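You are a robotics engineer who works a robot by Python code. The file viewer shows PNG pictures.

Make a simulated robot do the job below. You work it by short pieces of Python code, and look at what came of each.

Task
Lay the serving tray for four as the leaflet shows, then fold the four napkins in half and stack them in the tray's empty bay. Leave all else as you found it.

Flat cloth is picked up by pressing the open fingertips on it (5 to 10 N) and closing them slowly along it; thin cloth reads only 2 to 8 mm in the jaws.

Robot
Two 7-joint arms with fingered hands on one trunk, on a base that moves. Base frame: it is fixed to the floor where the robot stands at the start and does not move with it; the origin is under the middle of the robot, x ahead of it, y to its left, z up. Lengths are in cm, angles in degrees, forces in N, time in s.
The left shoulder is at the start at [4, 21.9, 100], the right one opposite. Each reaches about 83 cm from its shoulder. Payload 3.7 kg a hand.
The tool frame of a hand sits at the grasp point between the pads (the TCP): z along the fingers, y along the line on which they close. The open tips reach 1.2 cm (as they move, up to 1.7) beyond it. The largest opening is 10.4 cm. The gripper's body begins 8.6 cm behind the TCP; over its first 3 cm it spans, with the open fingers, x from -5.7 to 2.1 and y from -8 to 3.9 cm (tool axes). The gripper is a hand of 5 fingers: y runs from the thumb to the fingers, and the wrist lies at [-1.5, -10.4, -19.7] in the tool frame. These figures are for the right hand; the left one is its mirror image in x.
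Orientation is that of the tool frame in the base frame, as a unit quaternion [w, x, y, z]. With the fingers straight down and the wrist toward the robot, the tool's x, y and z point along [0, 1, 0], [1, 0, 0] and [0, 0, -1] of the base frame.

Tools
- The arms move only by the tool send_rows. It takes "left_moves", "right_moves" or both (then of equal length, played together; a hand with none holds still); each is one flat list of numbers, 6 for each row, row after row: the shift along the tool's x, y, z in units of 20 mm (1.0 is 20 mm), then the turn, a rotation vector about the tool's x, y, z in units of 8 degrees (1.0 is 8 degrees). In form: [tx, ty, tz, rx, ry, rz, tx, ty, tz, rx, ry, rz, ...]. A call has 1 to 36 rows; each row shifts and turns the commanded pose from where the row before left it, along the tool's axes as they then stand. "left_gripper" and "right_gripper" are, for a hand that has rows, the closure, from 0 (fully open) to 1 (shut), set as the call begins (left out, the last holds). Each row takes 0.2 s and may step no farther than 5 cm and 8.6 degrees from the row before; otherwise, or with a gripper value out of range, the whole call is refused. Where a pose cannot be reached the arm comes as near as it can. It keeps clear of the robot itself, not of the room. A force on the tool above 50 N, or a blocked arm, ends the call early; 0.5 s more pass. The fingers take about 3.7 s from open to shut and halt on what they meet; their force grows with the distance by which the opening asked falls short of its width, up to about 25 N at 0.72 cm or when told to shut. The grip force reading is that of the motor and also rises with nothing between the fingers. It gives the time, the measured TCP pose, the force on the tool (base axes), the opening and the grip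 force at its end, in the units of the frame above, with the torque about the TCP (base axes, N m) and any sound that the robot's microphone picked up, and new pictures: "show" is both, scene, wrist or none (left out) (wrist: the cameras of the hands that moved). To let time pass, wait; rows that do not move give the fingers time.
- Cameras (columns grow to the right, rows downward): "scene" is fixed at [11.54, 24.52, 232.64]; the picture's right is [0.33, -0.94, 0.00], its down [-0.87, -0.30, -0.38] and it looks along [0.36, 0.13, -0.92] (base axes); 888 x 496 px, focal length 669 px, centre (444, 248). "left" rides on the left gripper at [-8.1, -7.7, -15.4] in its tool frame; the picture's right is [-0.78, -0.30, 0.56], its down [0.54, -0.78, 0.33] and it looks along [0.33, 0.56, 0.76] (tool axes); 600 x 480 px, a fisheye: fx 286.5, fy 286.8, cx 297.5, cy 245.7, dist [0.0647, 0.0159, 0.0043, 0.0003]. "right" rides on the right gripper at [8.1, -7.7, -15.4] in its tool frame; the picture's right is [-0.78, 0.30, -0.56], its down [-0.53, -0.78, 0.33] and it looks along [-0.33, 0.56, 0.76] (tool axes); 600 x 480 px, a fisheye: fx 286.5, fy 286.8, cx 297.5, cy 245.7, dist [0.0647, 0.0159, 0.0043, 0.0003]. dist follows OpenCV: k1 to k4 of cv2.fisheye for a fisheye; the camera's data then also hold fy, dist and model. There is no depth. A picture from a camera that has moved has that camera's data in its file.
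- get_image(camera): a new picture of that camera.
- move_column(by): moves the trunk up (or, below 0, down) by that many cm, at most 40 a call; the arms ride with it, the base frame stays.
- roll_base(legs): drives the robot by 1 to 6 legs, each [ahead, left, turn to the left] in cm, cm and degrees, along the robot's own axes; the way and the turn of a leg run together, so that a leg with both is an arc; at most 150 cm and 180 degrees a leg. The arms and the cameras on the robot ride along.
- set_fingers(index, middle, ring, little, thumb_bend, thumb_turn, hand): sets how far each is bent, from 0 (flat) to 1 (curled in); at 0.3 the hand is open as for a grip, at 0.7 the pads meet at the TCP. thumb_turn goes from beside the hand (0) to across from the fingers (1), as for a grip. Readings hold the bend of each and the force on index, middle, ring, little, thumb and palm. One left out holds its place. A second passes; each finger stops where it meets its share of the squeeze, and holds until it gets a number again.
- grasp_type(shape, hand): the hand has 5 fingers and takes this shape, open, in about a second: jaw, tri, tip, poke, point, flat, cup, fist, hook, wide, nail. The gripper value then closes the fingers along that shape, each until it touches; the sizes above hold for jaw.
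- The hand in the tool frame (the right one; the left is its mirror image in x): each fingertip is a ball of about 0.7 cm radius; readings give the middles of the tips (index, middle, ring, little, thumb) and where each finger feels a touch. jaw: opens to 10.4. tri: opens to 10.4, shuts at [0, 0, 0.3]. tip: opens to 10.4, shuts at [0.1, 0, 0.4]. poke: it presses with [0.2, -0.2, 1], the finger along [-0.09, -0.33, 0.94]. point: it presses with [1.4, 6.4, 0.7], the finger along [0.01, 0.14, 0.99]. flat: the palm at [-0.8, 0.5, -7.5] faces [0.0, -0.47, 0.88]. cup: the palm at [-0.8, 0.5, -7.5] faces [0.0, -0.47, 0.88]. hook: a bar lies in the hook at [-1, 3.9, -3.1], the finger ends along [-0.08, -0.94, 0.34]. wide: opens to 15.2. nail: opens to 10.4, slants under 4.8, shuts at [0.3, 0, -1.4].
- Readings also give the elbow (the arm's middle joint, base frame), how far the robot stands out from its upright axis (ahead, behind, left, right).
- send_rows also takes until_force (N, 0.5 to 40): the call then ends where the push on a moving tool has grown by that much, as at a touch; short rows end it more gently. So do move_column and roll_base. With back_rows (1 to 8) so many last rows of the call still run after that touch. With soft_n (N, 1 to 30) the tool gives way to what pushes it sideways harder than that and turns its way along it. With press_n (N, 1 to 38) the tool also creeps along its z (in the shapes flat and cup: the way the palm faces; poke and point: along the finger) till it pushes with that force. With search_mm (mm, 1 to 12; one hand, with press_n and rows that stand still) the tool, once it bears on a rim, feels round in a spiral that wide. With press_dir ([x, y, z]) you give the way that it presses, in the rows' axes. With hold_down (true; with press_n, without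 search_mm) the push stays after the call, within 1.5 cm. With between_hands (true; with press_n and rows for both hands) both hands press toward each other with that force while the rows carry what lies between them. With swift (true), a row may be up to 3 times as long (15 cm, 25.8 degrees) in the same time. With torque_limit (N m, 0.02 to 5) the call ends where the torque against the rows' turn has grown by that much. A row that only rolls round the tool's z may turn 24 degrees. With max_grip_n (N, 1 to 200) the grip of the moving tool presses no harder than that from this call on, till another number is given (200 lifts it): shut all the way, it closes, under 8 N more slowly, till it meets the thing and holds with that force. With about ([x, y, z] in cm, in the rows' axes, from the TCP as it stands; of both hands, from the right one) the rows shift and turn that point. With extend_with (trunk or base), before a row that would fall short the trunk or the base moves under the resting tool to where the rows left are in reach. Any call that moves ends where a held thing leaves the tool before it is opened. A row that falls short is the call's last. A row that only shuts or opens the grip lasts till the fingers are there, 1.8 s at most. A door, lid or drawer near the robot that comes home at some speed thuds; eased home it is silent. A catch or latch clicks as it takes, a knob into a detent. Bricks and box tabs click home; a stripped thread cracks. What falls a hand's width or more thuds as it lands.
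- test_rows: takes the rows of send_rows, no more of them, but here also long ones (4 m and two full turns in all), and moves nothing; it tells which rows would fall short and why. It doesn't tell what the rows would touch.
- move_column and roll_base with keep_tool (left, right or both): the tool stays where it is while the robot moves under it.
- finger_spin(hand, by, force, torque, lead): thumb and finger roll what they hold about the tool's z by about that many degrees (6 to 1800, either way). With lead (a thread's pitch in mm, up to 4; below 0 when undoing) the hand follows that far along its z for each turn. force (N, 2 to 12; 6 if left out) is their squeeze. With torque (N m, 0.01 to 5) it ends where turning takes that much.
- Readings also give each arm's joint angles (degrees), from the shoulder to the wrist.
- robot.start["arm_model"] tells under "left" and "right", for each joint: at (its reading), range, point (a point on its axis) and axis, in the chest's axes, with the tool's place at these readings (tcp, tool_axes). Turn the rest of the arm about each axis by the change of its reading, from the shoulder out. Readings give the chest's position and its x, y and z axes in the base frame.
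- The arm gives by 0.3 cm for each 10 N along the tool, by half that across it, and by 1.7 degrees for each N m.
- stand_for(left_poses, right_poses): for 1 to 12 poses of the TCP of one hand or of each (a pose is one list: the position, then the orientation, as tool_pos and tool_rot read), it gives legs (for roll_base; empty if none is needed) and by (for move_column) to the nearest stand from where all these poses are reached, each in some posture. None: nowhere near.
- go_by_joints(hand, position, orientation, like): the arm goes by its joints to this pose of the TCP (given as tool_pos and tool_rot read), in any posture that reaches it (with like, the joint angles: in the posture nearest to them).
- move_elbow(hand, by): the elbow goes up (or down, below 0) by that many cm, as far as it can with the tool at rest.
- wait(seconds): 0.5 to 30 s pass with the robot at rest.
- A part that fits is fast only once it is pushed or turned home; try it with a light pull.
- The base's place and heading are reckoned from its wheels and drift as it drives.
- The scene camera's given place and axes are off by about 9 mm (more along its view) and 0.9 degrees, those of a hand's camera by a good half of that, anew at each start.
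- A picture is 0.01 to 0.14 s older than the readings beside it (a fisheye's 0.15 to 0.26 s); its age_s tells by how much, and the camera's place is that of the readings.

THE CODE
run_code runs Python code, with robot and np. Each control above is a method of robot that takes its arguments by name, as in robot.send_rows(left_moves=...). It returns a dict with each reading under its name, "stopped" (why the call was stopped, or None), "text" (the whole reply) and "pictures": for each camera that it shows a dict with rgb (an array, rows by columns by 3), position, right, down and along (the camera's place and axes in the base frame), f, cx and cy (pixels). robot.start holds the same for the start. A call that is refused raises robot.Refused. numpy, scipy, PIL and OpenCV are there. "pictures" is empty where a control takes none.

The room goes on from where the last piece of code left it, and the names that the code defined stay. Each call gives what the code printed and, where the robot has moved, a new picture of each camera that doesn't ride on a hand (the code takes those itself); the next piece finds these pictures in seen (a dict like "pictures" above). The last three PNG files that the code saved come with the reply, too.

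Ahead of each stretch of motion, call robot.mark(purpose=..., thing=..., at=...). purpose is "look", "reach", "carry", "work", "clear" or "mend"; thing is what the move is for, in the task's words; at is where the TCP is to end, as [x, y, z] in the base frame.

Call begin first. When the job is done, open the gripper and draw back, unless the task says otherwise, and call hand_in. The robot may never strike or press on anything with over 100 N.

Request:
begin()

```text
The code runs in /workdir/runs/start0.
time: 0.0
left_tool_pos: [23.04, 53.31, 96.68]
left_tool_rot: [0.001, 0.703, 0.711, -0.001]
left_wrist_force: [0.0, 0.0, 0.0]
left_torque: [0.0, 0.0, 0.0]
left_opening: 10.36
left_grasp_force: 0.1
left_shape: jaw
left_bend: [0.3, 0.3, 0.3, 0.3, 0.3, 0.97]
left_finger forces: [0.1, 0.1, 0.0, 0.0, 0.0, 0.0]
left_fingertips: [[-0.61, 5.78, 0.31], [1.13, 5.93, 0.44], [2.77, 6.04, -0.04], [4.36, 5.63, -1.91], [-0.02, -5.89, 0.23]]
left_joint angles: [91.3, 122.2, -56.8, 111.7, 107.2, -85.1, -5.4]
left_elbow: [-11.49, 49.6, 100.71]
right_tool_pos: [35.65, -4.49, 102.45]
right_tool_rot: [0.001, 0.708, 0.706, -0.003]
right_wrist_force: [0.0, 0.0, 0.0]
right_torque: [0.0, 0.0, 0.0]
right_opening: 10.36
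right_grasp_force: 0.1
right_shape: jaw
right_bend: [0.3, 0.3, 0.3, 0.3, 0.3, 0.97]
right_finger forces: [0.0, 0.0, 0.0, 0.0, 0.0, 0.0]
right_fingertips: [[0.62, 5.77, 0.34], [-1.08, 5.91, 0.42], [-2.77, 5.85, -0.03], [-4.26, 5.63, -1.86], [-0.1, -5.95, 0.11]]
right_joint angles: [129.1, 28.2, -82.3, 118.6, -84.1, 96.9, -89.2]
right_elbow: [26.21, -35.21, 118.41]
trunk travel left (down, up): [-23.7, 23.5]
robot x, y, heading: [0.1, 0.01, -0.1]
stands out: [43.0, 42.0, 60.0, 41.0]
chest position: [-0.07, 0.19, 99.91]
chest axes: [[1.0, 0.0, 0.0007], [0.0, 1.0, -0.0018], [-0.0007, 0.0018, 1.0]]
at 0 s; pictures: scene
```

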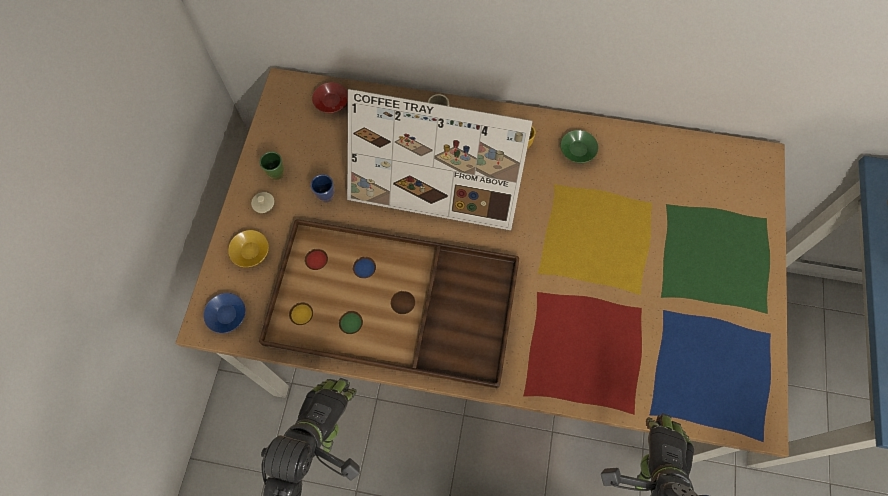

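```python
from PIL import Image
import cv2, json
print(robot.start.keys())
print(robot.start['arm_model'])
def save(p,name,crop=None,scale=1):
    im=Image.fromarray(np.asarray(p['rgb']).astype(np.uint8))
    if crop: im=im.crop(crop)
    if scale!=1: im=im.resize((int(im.width*scale),int(im.height*scale)),Image.LANCZOS)
    im.save(name)
S0=robot.start['pictures']['scene']
print({k:v for k,v in S0.items() if k!='rgb'})
L0=robot.get_image(camera='left'); R0=robot.get_image(camera='right')
print(L0.keys())
L0=L0['pictures']['left'];R0=R0['pictures']['right']
print({k:v for k,v in L0.items() if k!='rgb'})
save(S0,'a.png',(330,75,550,240),6)
save(L0,'b.png',scale=2);save(R0,'c.png',scale=2)
```

```text
dict_keys(['stopped', 'text', 'time', 'left_tool_pos', 'left_tool_rot', 'left_wrist_force', 'left_torque', 'left_opening', 'left_grasp_force', 'left_shape', 'left_bend', 'left_finger forces', 'left_fingertips', 'left_joint angles', 'left_elbow', 'right_tool_pos', 'right_tool_rot', 'right_wrist_force', 'right_torque', 'right_opening', 'right_grasp_force', 'right_shape', 'right_bend', 'right_finger forces', 'right_fingertips', 'right_joint angles', 'right_elbow', 'trunk travel left (down, up)', 'robot x, y, heading', 'stands out', 'chest position', 'chest axes', 'pictures', 'arm_model'])
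{'left': {'at': [91.29, 122.24, -56.79, 111.65, 107.24, -85.13, -5.45], 'range': [[-66.0, 170.0], [-23.0, 147.0], [-147.0, 147.0], [2.0, 144.0], [-164.0, 164.0], [-115.0, 115.0], [-172.0, 172.0]], 'point': [[4.07, 14.89, 0.08], [4.07, 21.74, 0.09], [-1.01, 29.79, 0.0], [-11.46, 49.46, 0.9], [-4.04, 52.31, 6.24], [12.75, 54.34, 16.75], [16.05, 54.38, 12.35]], 'axis': [[0.0, -1.0, -0.0018], [-0.0218, -0.0018, 0.9998], [0.5334, -0.8458, 0.0102], [0.4814, 0.2937, -0.8258], [-0.8432, -0.1019, -0.5278], [0.0857, -0.9948, 0.0551], [-0.6003, -0.0074, 0.7997]], 'slides': [False, False, False, False, False, False, False], 'tcp': [23.17, 52.98, -3.0], 'tool_axes': [[-0.0098, 0.9999, 0.0019], [0.9999, 0.0098, -0.0018], [-0.0018, 0.0019, -1.0]]}, 'right': {'at': [129.1, 28.25, -82.32, 118.61, -84.06, 96.9, -89.2], 'range': [[-66.0, 170.0], [-23.0, 147.0], [-147.0, 147.0], [2.0, 144.0], [-164.0, 164.0], [-115.0, 115.0], [-172.0, 172.0]], 'point': [[4.07, -15.24, 0.03], [4.07, -22.09, 0.02], [10.58, -26.6, 5.29], [26.33, -35.39, 18.4], [27.03, -26.08, 20.57], [25.4, -6.31, 22.29], [28.7, -6.32, 17.89]], 'axis': [[0.0, -1.0, -0.0018], [0.6301, 0.0014, -0.7765], [0.684, -0.4743, 0.5542], [-0.6736, -0.119, 0.7295], [-0.0817, 0.9929, 0.0866], [-0.8004, -0.0136, -0.5993], [0.5994, -0.0019, -0.8005]], 'slides': [False, False, False, False, False, False, False], 'tcp': [35.79, -4.85, 2.53], 'tool_axes': [[0.0015, 1.0, -0.0012], [1.0, -0.0015, -0.003], [-0.003, -0.0012, -1.0]]}}
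{'position': array([ 11.54,  24.52, 232.64]), 'right': array([ 0.3303, -0.9439,  0.    ]), 'down': array([-0.8715, -0.305 , -0.3839]), 'along': array([ 0.3624,  0.1268, -0.9234]), 'f': 668.8, 'cx': 444.0, 'cy': 248.0, 'age_s': 0.085}
dict_keys(['stopped', 'text', 'taken', 'pictures'])
{'position': array([ 15.5 ,  45.12, 112.01]), 'right': array([-0.2881, -0.7792, -0.5567]), 'down': array([-0.7817,  0.5271, -0.3331]), 'along': array([ 0.553 ,  0.3391, -0.7611]), 'f': 286.5, 'cx': 297.5, 'cy': 245.7, 'fy': 286.8, 'dist': array([0.0647, 0.0159, 0.0043, 0.0003]), 'model': 'fisheye', 'age_s': 0.225}
at 0 s; pictures: a.png, b.png, c.png
```

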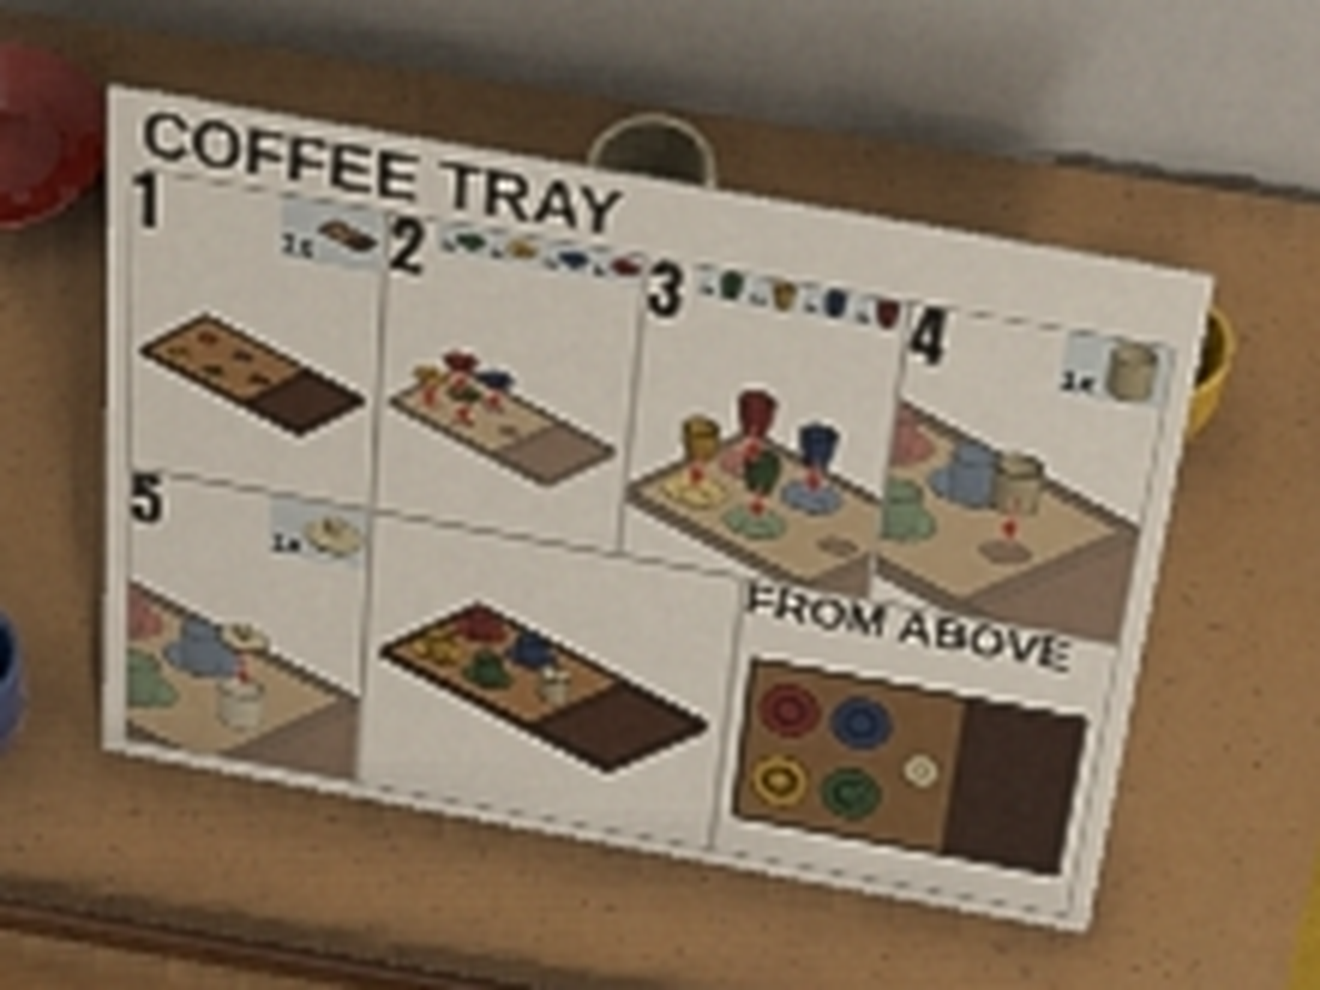

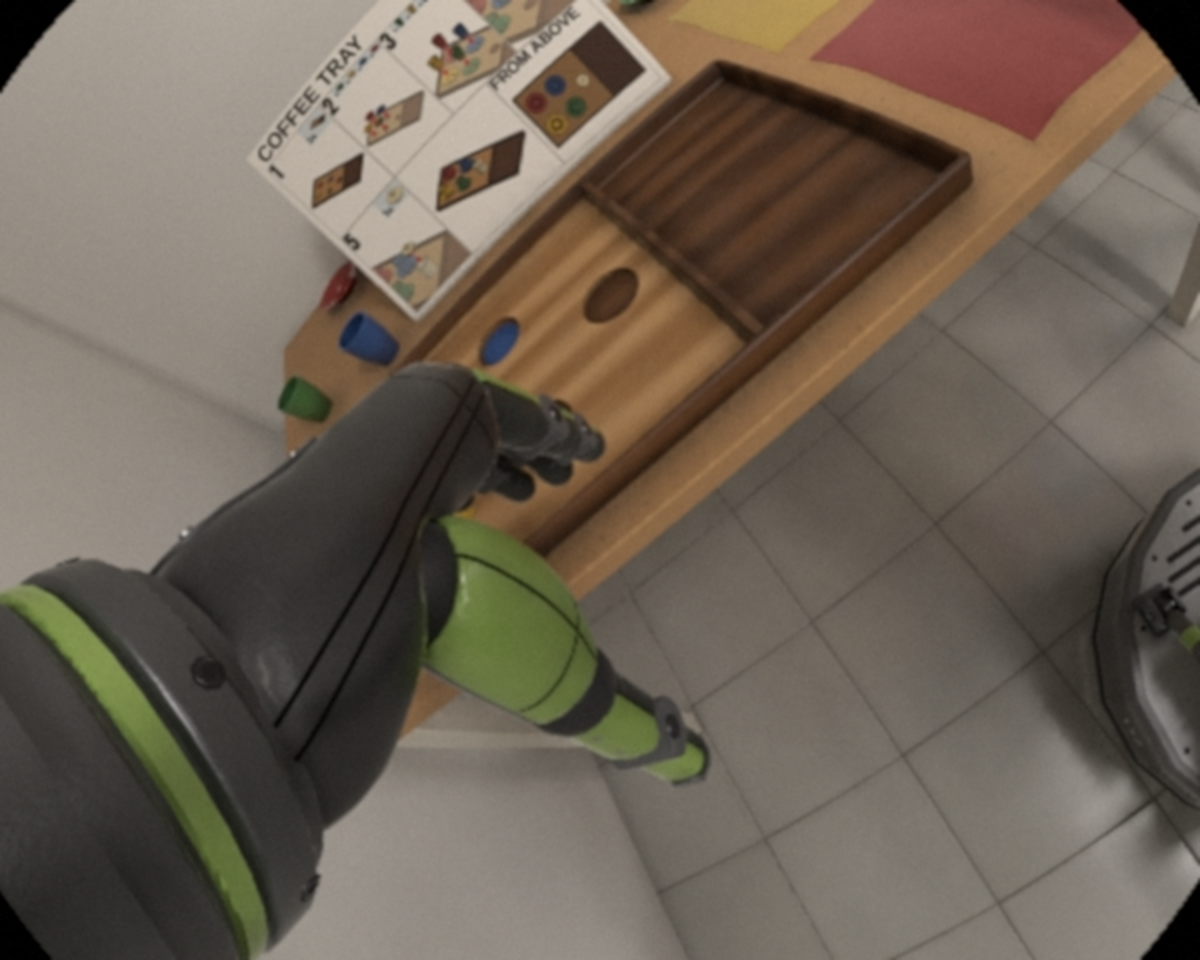

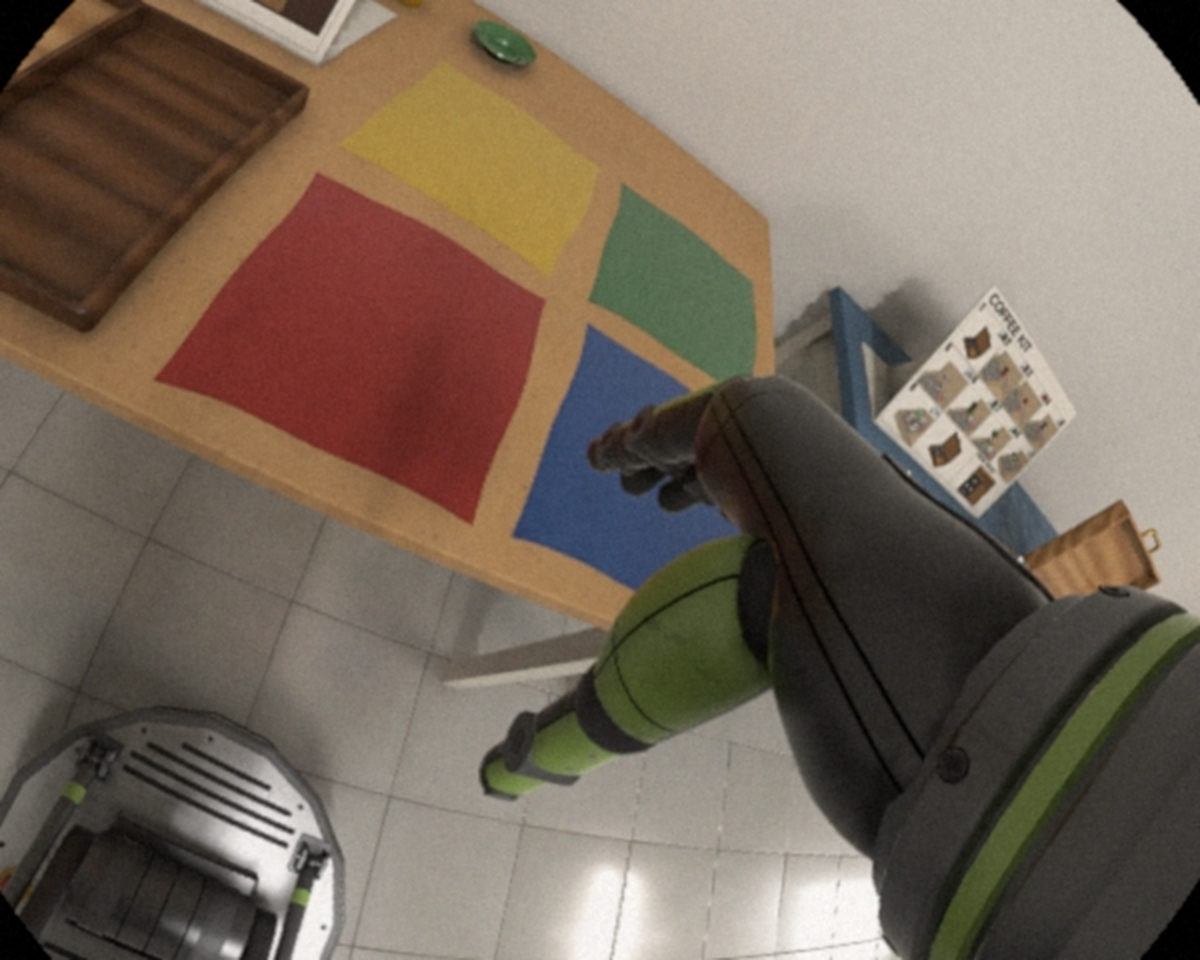

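```python
from scipy.spatial.transform import Rotation as Rot
def ray(p,u,v):
    R=np.array([p['right'],p['down'],p['along']],float).T
    if p.get('model')=='fisheye':
        x=(u-p['cx'])/p['f']; y=(v-p['cy'])/p['fy']
        td=np.hypot(x,y); th=td; k=p['dist']
        for _ in range(20):
            th=td/(1+k[0]*th**2+k[1]*th**4+k[2]*th**6+k[3]*th**8)
        d=np.array([np.sin(th)*x/max(td,1e-9),np.sin(th)*y/max(td,1e-9),np.cos(th)])
    else:
        d=np.array([(u-p['cx'])/p['f'],(v-p['cy'])/p['f'],1.0])
    d=R@d
    return np.array(p['position'],float),d/np.linalg.norm(d)
def proj(p,X):
    X=np.atleast_2d(np.array(X,float))
    R=np.array([p['right'],p['down'],p['along']],float)
    c=(X-np.array(p['position']))@R.T
    if p.get('model')=='fisheye':
        r=np.hypot(c[:,0],c[:,1]); th=np.arctan2(r,c[:,2]); k=p['dist']
        td=th*(1+k[0]*th**2+k[1]*th**4+k[2]*th**6+k[3]*th**8)
        out=np.stack([p['cx']+p['f']*td*c[:,0]/r,p['cy']+p['fy']*td*c[:,1]/r],1)
    else:
        out=np.stack([p['cx']+p['f']*c[:,0]/c[:,2],p['cy']+p['f']*c[:,1]/c[:,2]],1)
    return out if len(out)>1 else out[0]
def onz(p,u,v,z):
    o,d=ray(p,u,v); return o+d*(z-o[2])/d[2]
def tri(obs):
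    A=np.zeros((3,3));b=np.zeros(3);rs=[]
    for p,u,v in obs:
        o,d=ray(p,u,v);M=np.eye(3)-np.outer(d,d);A+=M;b+=M@o;rs.append((o,d))
    X=np.linalg.solve(A,b)
    return X,[np.linalg.norm(np.cross(X-o,d)) for o,d in rs]
def avg(cam,n=8):
    ps=[robot.get_image(camera=cam)['pictures'][cam] for _ in range(n)]
    q=dict(ps[-1]); q['rgb']=np.mean([np.asarray(p['rgb'],float) for p in ps],0).round().astype(np.uint8); return q
from PIL import ImageDraw
def zoom(p,name,crop,scale,step=20,pts=None,gamma=1.0,curves=None):
    a=np.asarray(p['rgb']).astype(float)
    a=(255*(a/255)**gamma).astype(np.uint8)
    im=Image.fromarray(a).crop(crop)
    im=im.resize((int(im.width*scale),int(im.height*scale)),Image.BICUBIC)
    d=ImageDraw.Draw(im)
    T=lambda u,v:((u+0.5-crop[0])*scale,(v+0.5-crop[1])*scale)
    if step:
        for u in range((crop[0]//step+1)*step,crop[2],step):
            x=T(u,0)[0]; d.line([(x,0),(x,8)],fill=(0,255,255)); d.text((x+2,8),str(u),fill=(0,255,255))
            for v in range((crop[1]//step+1)*step,crop[3],step):
                y=T(u,v)[1]; d.ellipse([x-1,y-1,x+1,y+1],fill=(0,255,255))
        for v in range((crop[1]//step+1)*step,crop[3],step):
            y=T(0,v)[1]; d.line([(0,y),(8,y)],fill=(0,255,255)); d.text((10,y-5),str(v),fill=(0,255,255))
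    if pts is not None:
        for u,v in np.atleast_2d(pts):
            x,y=T(u,v); d.line([(x-4,y),(x+4,y)],fill=(255,0,255)); d.line([(x,y-4),(x,y+4)],fill=(255,0,255))
    if curves:
        for c in curves: d.line([T(u,v) for u,v in c],fill=(255,0,255))
    im.save(name)
np.set_printoptions(precision=2,suppress=True,linewidth=150)
S0=avg('scene',12);L0=avg('left',8);R0=avg('right',8)
zoom(S0,'a.png',(170,60,400,360),4.5,gamma=0.8)
zoom(S0,'b.png',(380,80,620,400),4.5,gamma=0.8)
zoom(S0,'c.png',(500,120,810,470),4,gamma=0.8)
```

```text
at 0 s; pictures: a.png, b.png, c.png
```

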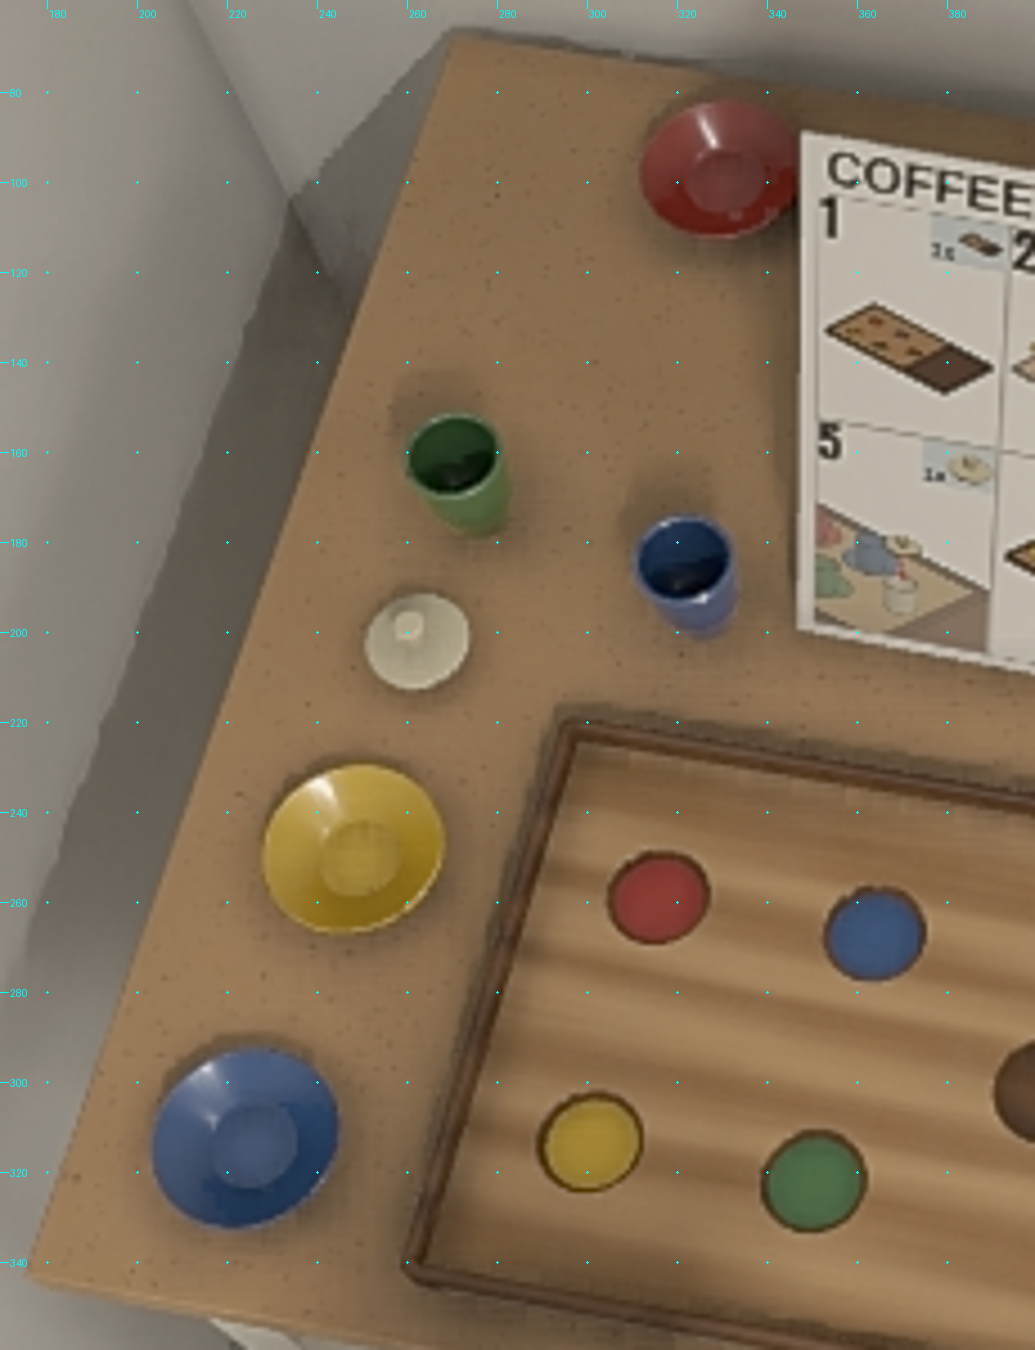

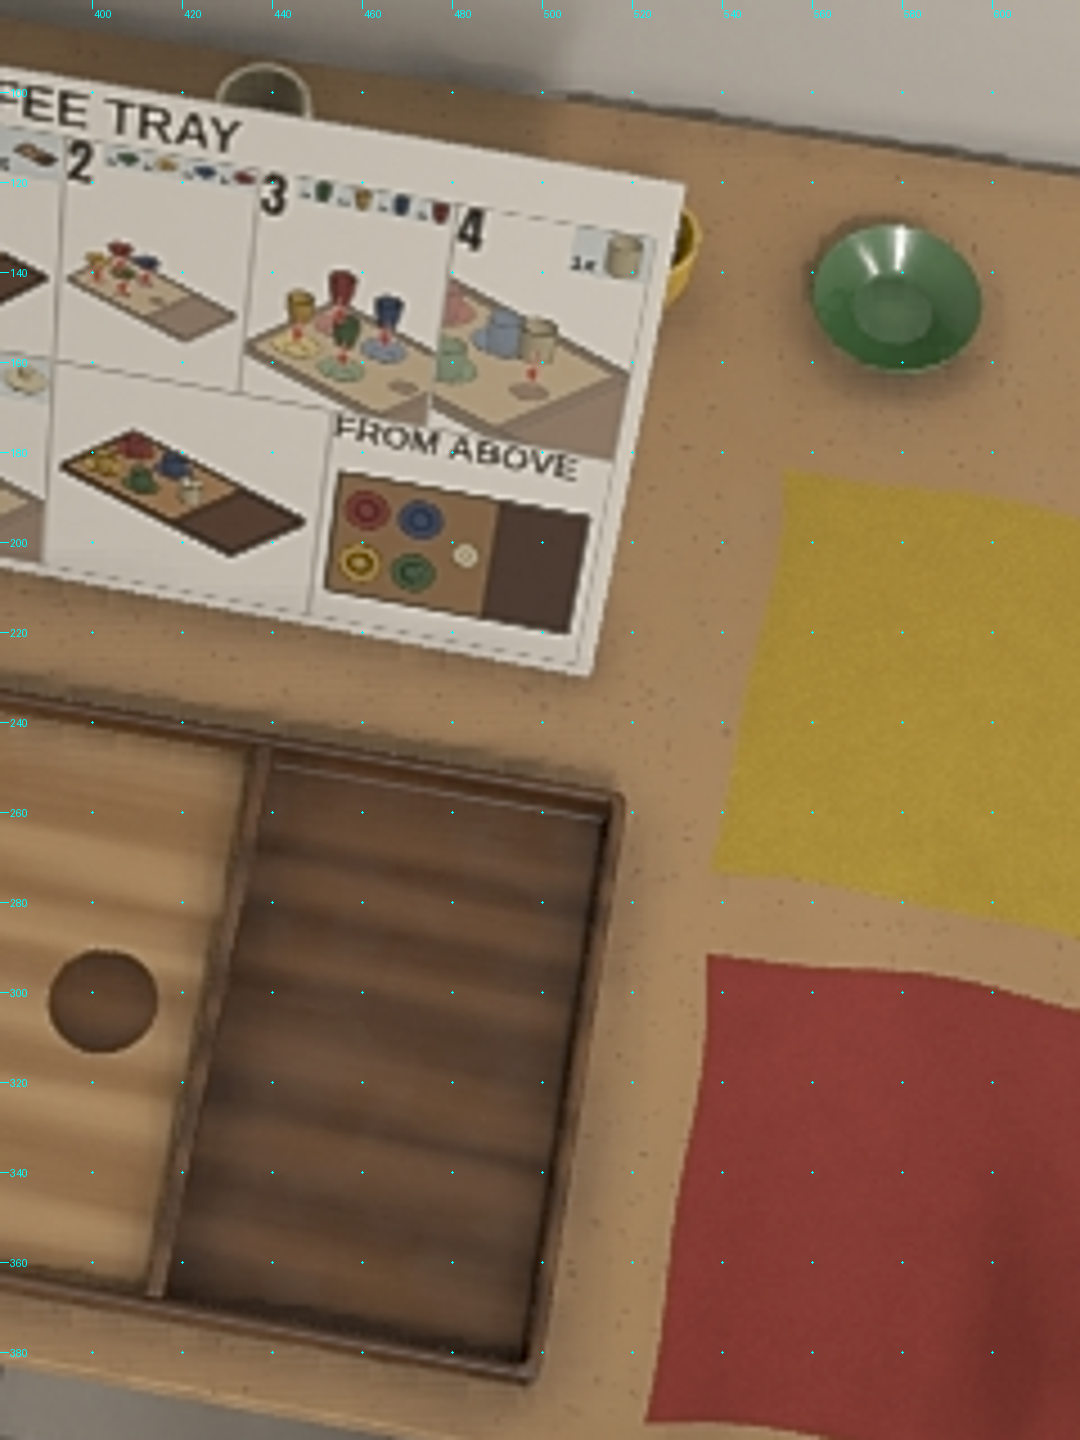

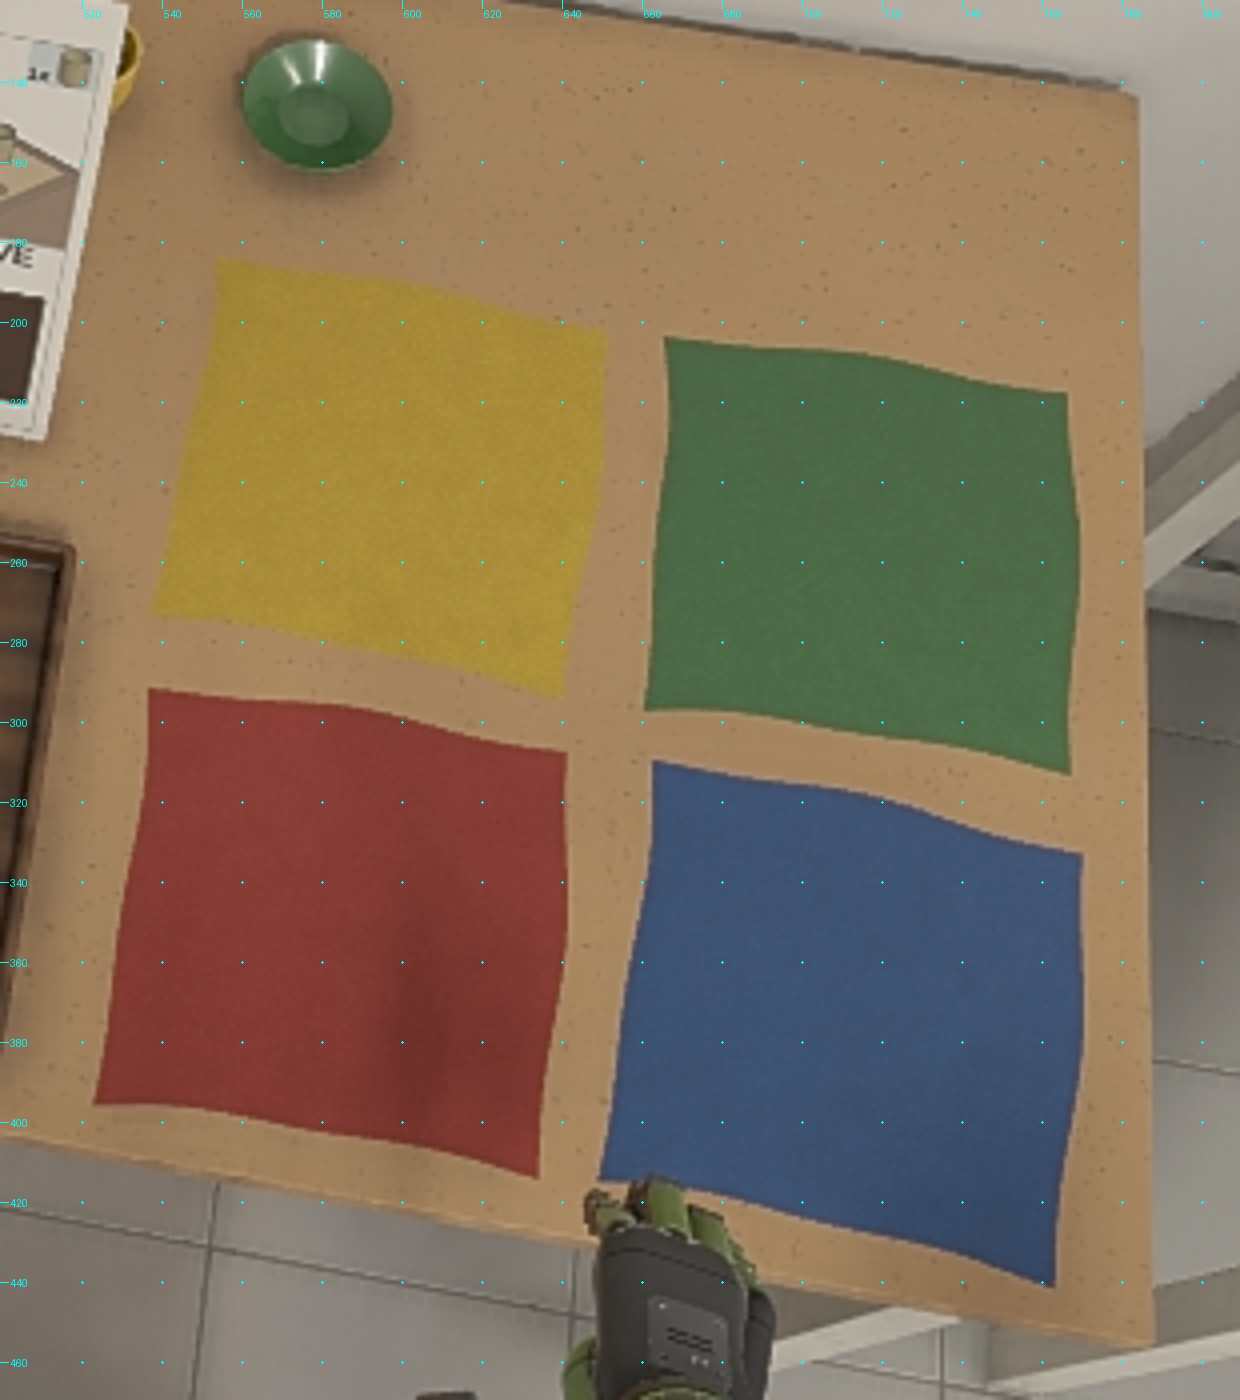

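```python
zoom(R0,'a.png',(0,0,400,300),3.6,gamma=0.9)
zoom(L0,'b.png',(120,0,360,240),5.5,gamma=0.9)
zoom(L0,'c.png',(300,0,600,200),4.5,gamma=0.9)
```

```text
at 0 s; pictures: a.png, b.png, c.png
```

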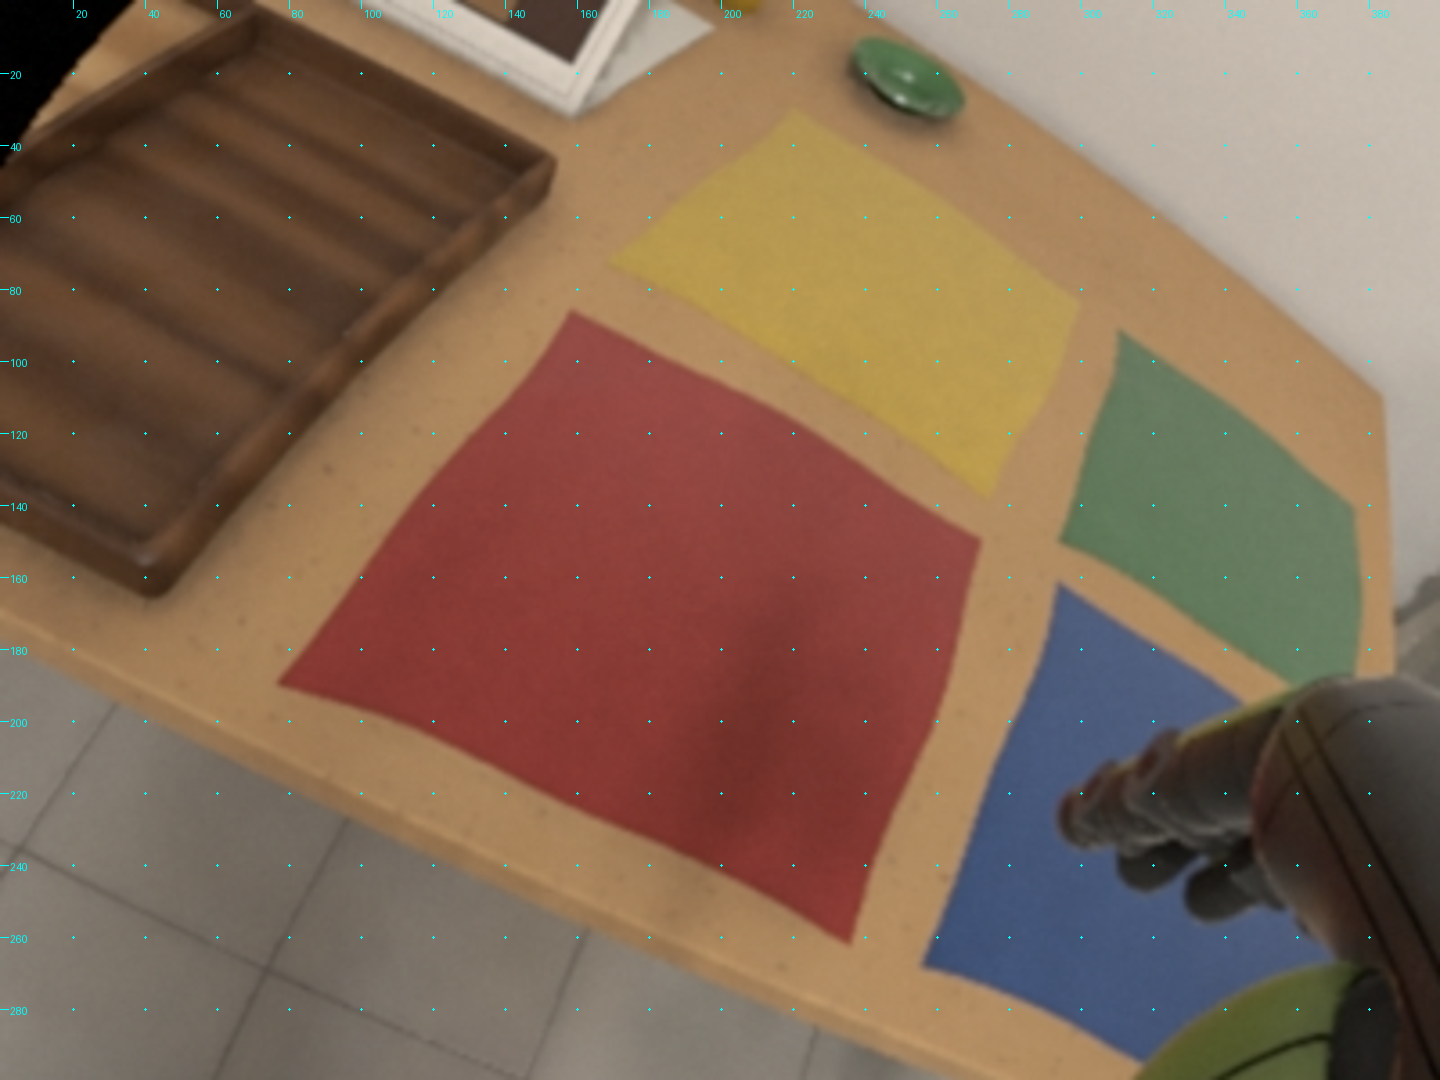

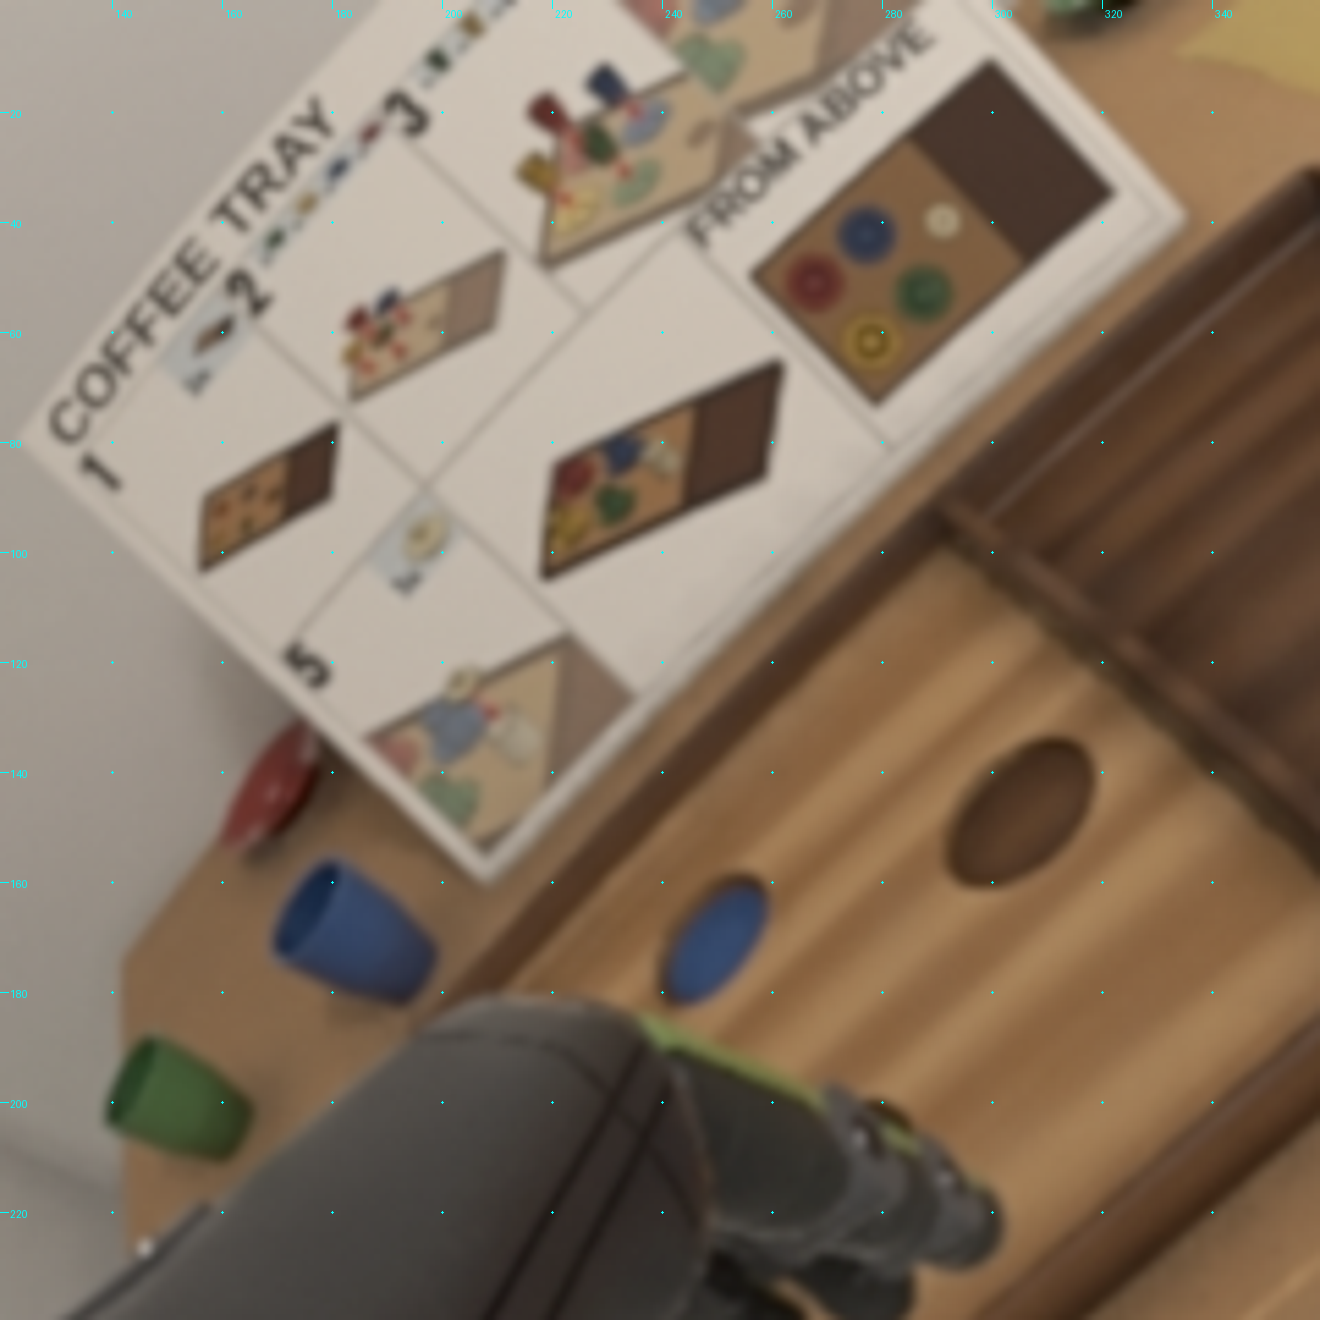

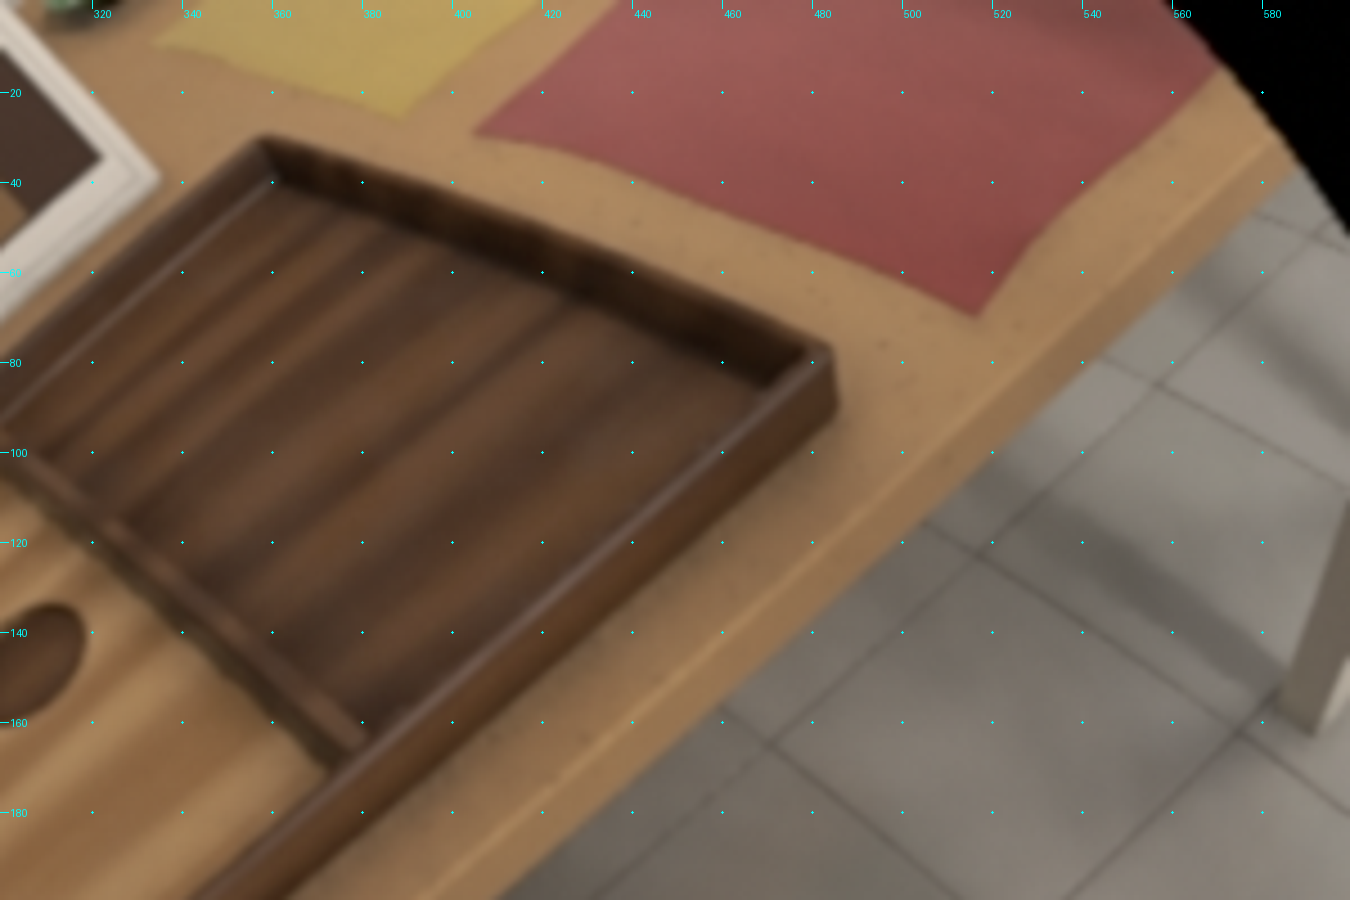

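```python
def Z(crop,s): return lambda x,y:(x/s+crop[0]-0.5,y/s+crop[1]-0.5)
sa,sb,sc=Z((170,60),4.5),Z((380,80),4.5),Z((500,120),4)
ra,lb,lc=Z((0,0),3.6),Z((120,0),5.5),Z((300,0),4.5)
OBS0={
'rFL':dict(S=sc(148,688),R=ra(571,310),L=lc(471,132)),
'rFR':dict(S=sc(567,753),R=ra(983,540)),
'rNR':dict(S=sc(539,1178),R=ra(851,946)),
'rNL':dict(S=sc(93,1104),R=ra(276,684),L=lc(976,318)),
'yFL':dict(S=sc(216,257),R=ra(795,108),L=lc(152,45)),
'yFR':dict(S=sc(608,333),R=ra(1082,303)),
'yNR':dict(S=sc(563,697),R=ra(989,498)),
'yNL':dict(S=sc(153,613),R=ra(606,262),L=lc(400,122)),
'gFL':dict(S=sc(664,336),R=ra(1118,328)),
'gFR':dict(S=sc(1067,393),R=ra(1353,506)),
'gNL':dict(S=sc(644,711),R=ra(1058,541)),
'bFL':dict(S=sc(653,759),R=ra(1058,580)),
'bNL':dict(S=sc(598,1180),R=ra(920,967)),
'tabFR':dict(S=sc(1138,97),R=ra(1382,396)),
'tabFL':dict(S=sa(453,38),L=lb(123,962)),
'trFR':dict(S=sb(624,795),R=ra(556,157),L=lc(264,134)),
'trNR':dict(S=sb(531,1385),L=lc(832,346)),
'lfBR':dict(S=sb(591,675),R=ra(573,116),L=lb(1187,215)),
'lfBL':dict(S=sa(797,629),L=lb(486,884)),
'lfTL':dict(S=sa(801,130),L=lb(18,440)),
'spotB':dict(S=sa(875,934),L=lb(716,940)),
'spotS':dict(S=sb(103,1001),L=lb(1020,814)),
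'cupB':dict(S=sa(683,558),L=lb(308,907)),
'cupG':dict(S=sa(453,455),L=lb(131,1079)),
'sauG':dict(S=sb(897,298),R=ra(910,74)),
'sauR':dict(S=sa(722,170),L=lb(266,785)),
}
C0=dict(S=S0,R=R0,L=L0)
for k,o in OBS0.items():
    X,e=tri([(C0[c],*uv) for c,uv in o.items()]); print(k,X,np.array(e))
```

```text
rFL [67.2  22.06 80.47] [1.48 1.23 0.34]
rFR [72.35 -2.49 79.49] [1.57 1.57]
rNR [48.21 -7.08 76.94] [1.6 1.6]
rNL [42.54 18.16 80.72] [1.49 1.08 0.62]
yFL [96.77 25.81 80.22] [1.22 1.26 0.26]
yFR [100.54   1.17  79.62] [1.43 1.43]
yNR [75.72 -1.49 79.42] [1.57 1.57]
yNL [71.9  23.16 80.25] [1.57 1.35 0.36]
gFL [101.79  -2.23  79.23] [1.5 1.5]
gFR [107.46 -27.6   78.13] [1.46 1.46]
gNL [76.83 -6.38 78.99] [1.56 1.56]
bFL [74.15 -7.55 78.8 ] [1.57 1.57]
bNL [ 50.17 -11.06  74.33] [1.48 1.48]
tabFR [130.73 -28.54  78.31] [1.5 1.5]
tabFL [107.06 109.49  79.35] [0.06 0.06]
trFR [73.39 28.72 82.93] [1.44 1.21 0.36]
trNR [43.2  23.1  81.51] [0.59 0.59]
lfBR [80.48 32.5  80.73] [1.43 1.25 0.27]
lfBL [75.78 73.72 80.09] [0.41 0.41]
lfTL [ 91.12  76.02 105.86] [0.33 0.33]
spotB [59.93 62.64 80.57] [0.51 0.51]
spotS [54.87 50.82 80.39] [0.62 0.62]
cupB [75.32 79.41 85.8 ] [0.34 0.34]
cupG [76.99 93.96 85.93] [0.26 0.26]
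sauG [108.74  22.87  82.09] [1.4 1.4]
sauR [102.05  89.21  81.67] [0.39 0.39]
at 0 s; pictures: none, as the robot has not moved
```

```python
from scipy.optimize import least_squares
def adj(p,x):
    # x: dpos (camera axes, cm), drot (camera axes, deg)
    q=dict(p); R=np.array([p['right'],p['down'],p['along']],float).T
    u,_,vt=np.linalg.svd(R);R=u@vt
    R2=R@Rot.from_rotvec(np.radians(x[3:6])).as_matrix()
    q['position']=np.array(p['position'])+R@x[:3]; q['right'],q['down'],q['along']=R2.T
    return q
flat=[k for k in OBS0 if k[0] in 'rygb' and len(k)==3]
def ba0():
    names=list(OBS0); X0=np.array([tri([(C0[c],*uv) for c,uv in OBS0[k].items()])[0] for k in names])
    def f(v):
        cs={c:adj(C0[c],v[6*i:6*i+6]) for i,c in enumerate('SRL')}; zt=v[18]; X=v[19:].reshape(-1,3); r=[]
        for k,x in zip(names,X):
            for c,uv in OBS0[k].items(): r+=list((proj(cs[c],x)-uv)/0.5)
            if k in flat: r.append((x[2]-zt-0.15)/0.1)
            if k.startswith('tab'): r.append((x[2]-zt)/0.2)
        r+=list(v[0:6]/[.6,.6,.9,.55,.55,.55])+list(v[6:18]/([.4,.4,.4,.4,.4,.4]*2))
        return np.array(r)
    s=least_squares(f,np.r_[np.zeros(18),80,X0.ravel()],loss='soft_l1')
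    cov=np.linalg.inv(s.jac.T@s.jac)
    print(s.cost,s.x[:18].reshape(3,6),s.x[18],np.sqrt(np.diag(cov))[:22])
    return s.x,dict(zip(names,s.x[19:].reshape(-1,3)))
v0,P0=ba0()
for k in P0: print(k,P0[k])
S=adj(S0,v0[:6]); zt=v0[18]
for k,uv in dict(tabNL=sa(30,1277),tabNR=sc(1153,1344),gNR=sc(1071,775),bFR=sc(1083,854),bNR=sc(1055,1288)).items(): print(k,onz(S,*uv,zt))
st=robot.start
def TR(r,h): return np.array(r[h+'_tool_pos'],float),Rot.from_quat(np.roll(r[h+'_tool_rot'],-1)).as_matrix()
for h,c,i in (('right',R0,6),('left',L0,12)):
    p,R=TR(st,h); tips=p+np.array(st[h+'_fingertips'])@R.T
    print(h,proj(c,tips),proj(adj(c,v0[i:i+6]),tips),proj(S,tips))
    zoom(c,h+'.png',(200,170,400,420),5,pts=proj(adj(c,v0[i:i+6]),tips))
tips=np.vstack([TR(st,h)[0]+np.array(st[h+'_fingertips'])@TR(st,h)[1].T for h in ('left','right')])
zoom(S,'a.png',(280,360,720,496),3.5,pts=proj(S,tips))
```

```text
12.322998767907464 [[-0.45  0.06  0.93  0.16 -0.5   0.5 ]
 [ 0.69  0.14  0.2  -0.07  0.16 -0.  ]
 [-0.28  0.15 -0.04 -0.28 -0.38 -0.02]] 79.6469840432447 [0.67 0.56 1.32 0.27 0.29 0.28 0.55 0.35 0.36 0.23 0.2  0.25 0.4  0.39 0.34 0.26 0.21 0.26 0.54 0.68 0.5  0.54]
rFL [67.77 22.77 79.8 ]
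rFR [71.86 -1.76 79.82]
rNR [47.04 -5.67 79.79]
rNL [42.92 18.88 79.82]
yFL [97.29 26.46 79.8 ]
yFR [99.91  1.78 79.81]
yNR [75.17 -0.77 79.8 ]
yNL [72.38 23.88 79.74]
gFL [100.79  -1.56  79.79]
gFR [104.91 -26.02  79.79]
gNL [75.88 -5.51 79.81]
bFL [73.11 -6.61 79.81]
bNL [47.95 -8.8  79.78]
tabFR [128.03 -27.22  79.64]
tabFL [107.31 111.11  79.65]
trFR [74.03 29.49 82.33]
trNR [42.48 24.96 82.81]
lfBR [81.21 33.3  80.1 ]
lfBL [75.9  75.16 80.2 ]
lfTL [ 90.99  77.08 106.21]
spotB [60.04 64.04 80.59]
spotS [54.68 52.12 80.71]
cupB [75.51 80.85 85.94]
cupG [77.3  95.55 86.07]
sauG [108.99  23.4   81.72]
sauR [102.12  90.59  81.95]
tabNL [28.41 98.91 79.65]
tabNR [ 49.19 -39.09  79.65]
gNR [ 80.09 -30.08  79.65]
bFR [ 75.5  -31.46  79.65]
bNR [ 50.42 -33.64  79.65]
right [[310.87 229.07]
 [327.06 240.06]
 [345.92 250.1 ]
 [374.74 254.82]
 [267.23 386.24]] [[301.04 226.72]
 [317.69 237.86]
 [336.89 248.03]
 [365.87 252.76]
 [254.01 384.94]] [[647.84 421.04]
 [656.78 423.39]
 [666.28 426.35]
 [676.89 428.76]
 [638.08 484.29]]
left [[283.24 230.26]
 [267.09 241.68]
 [248.05 249.66]
 [218.4  256.92]
 [329.77 386.51]] [[288.76 226.89]
 [272.51 238.36]
 [253.42 246.35]
 [223.88 253.55]
 [336.21 382.33]] [[349.45 392.49]
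 [341.81 389.19]
 [334.1  385.67]
 [324.39 383.28]
 [324.67 448.54]]
at 0 s; pictures: right.png, left.png, a.png
```

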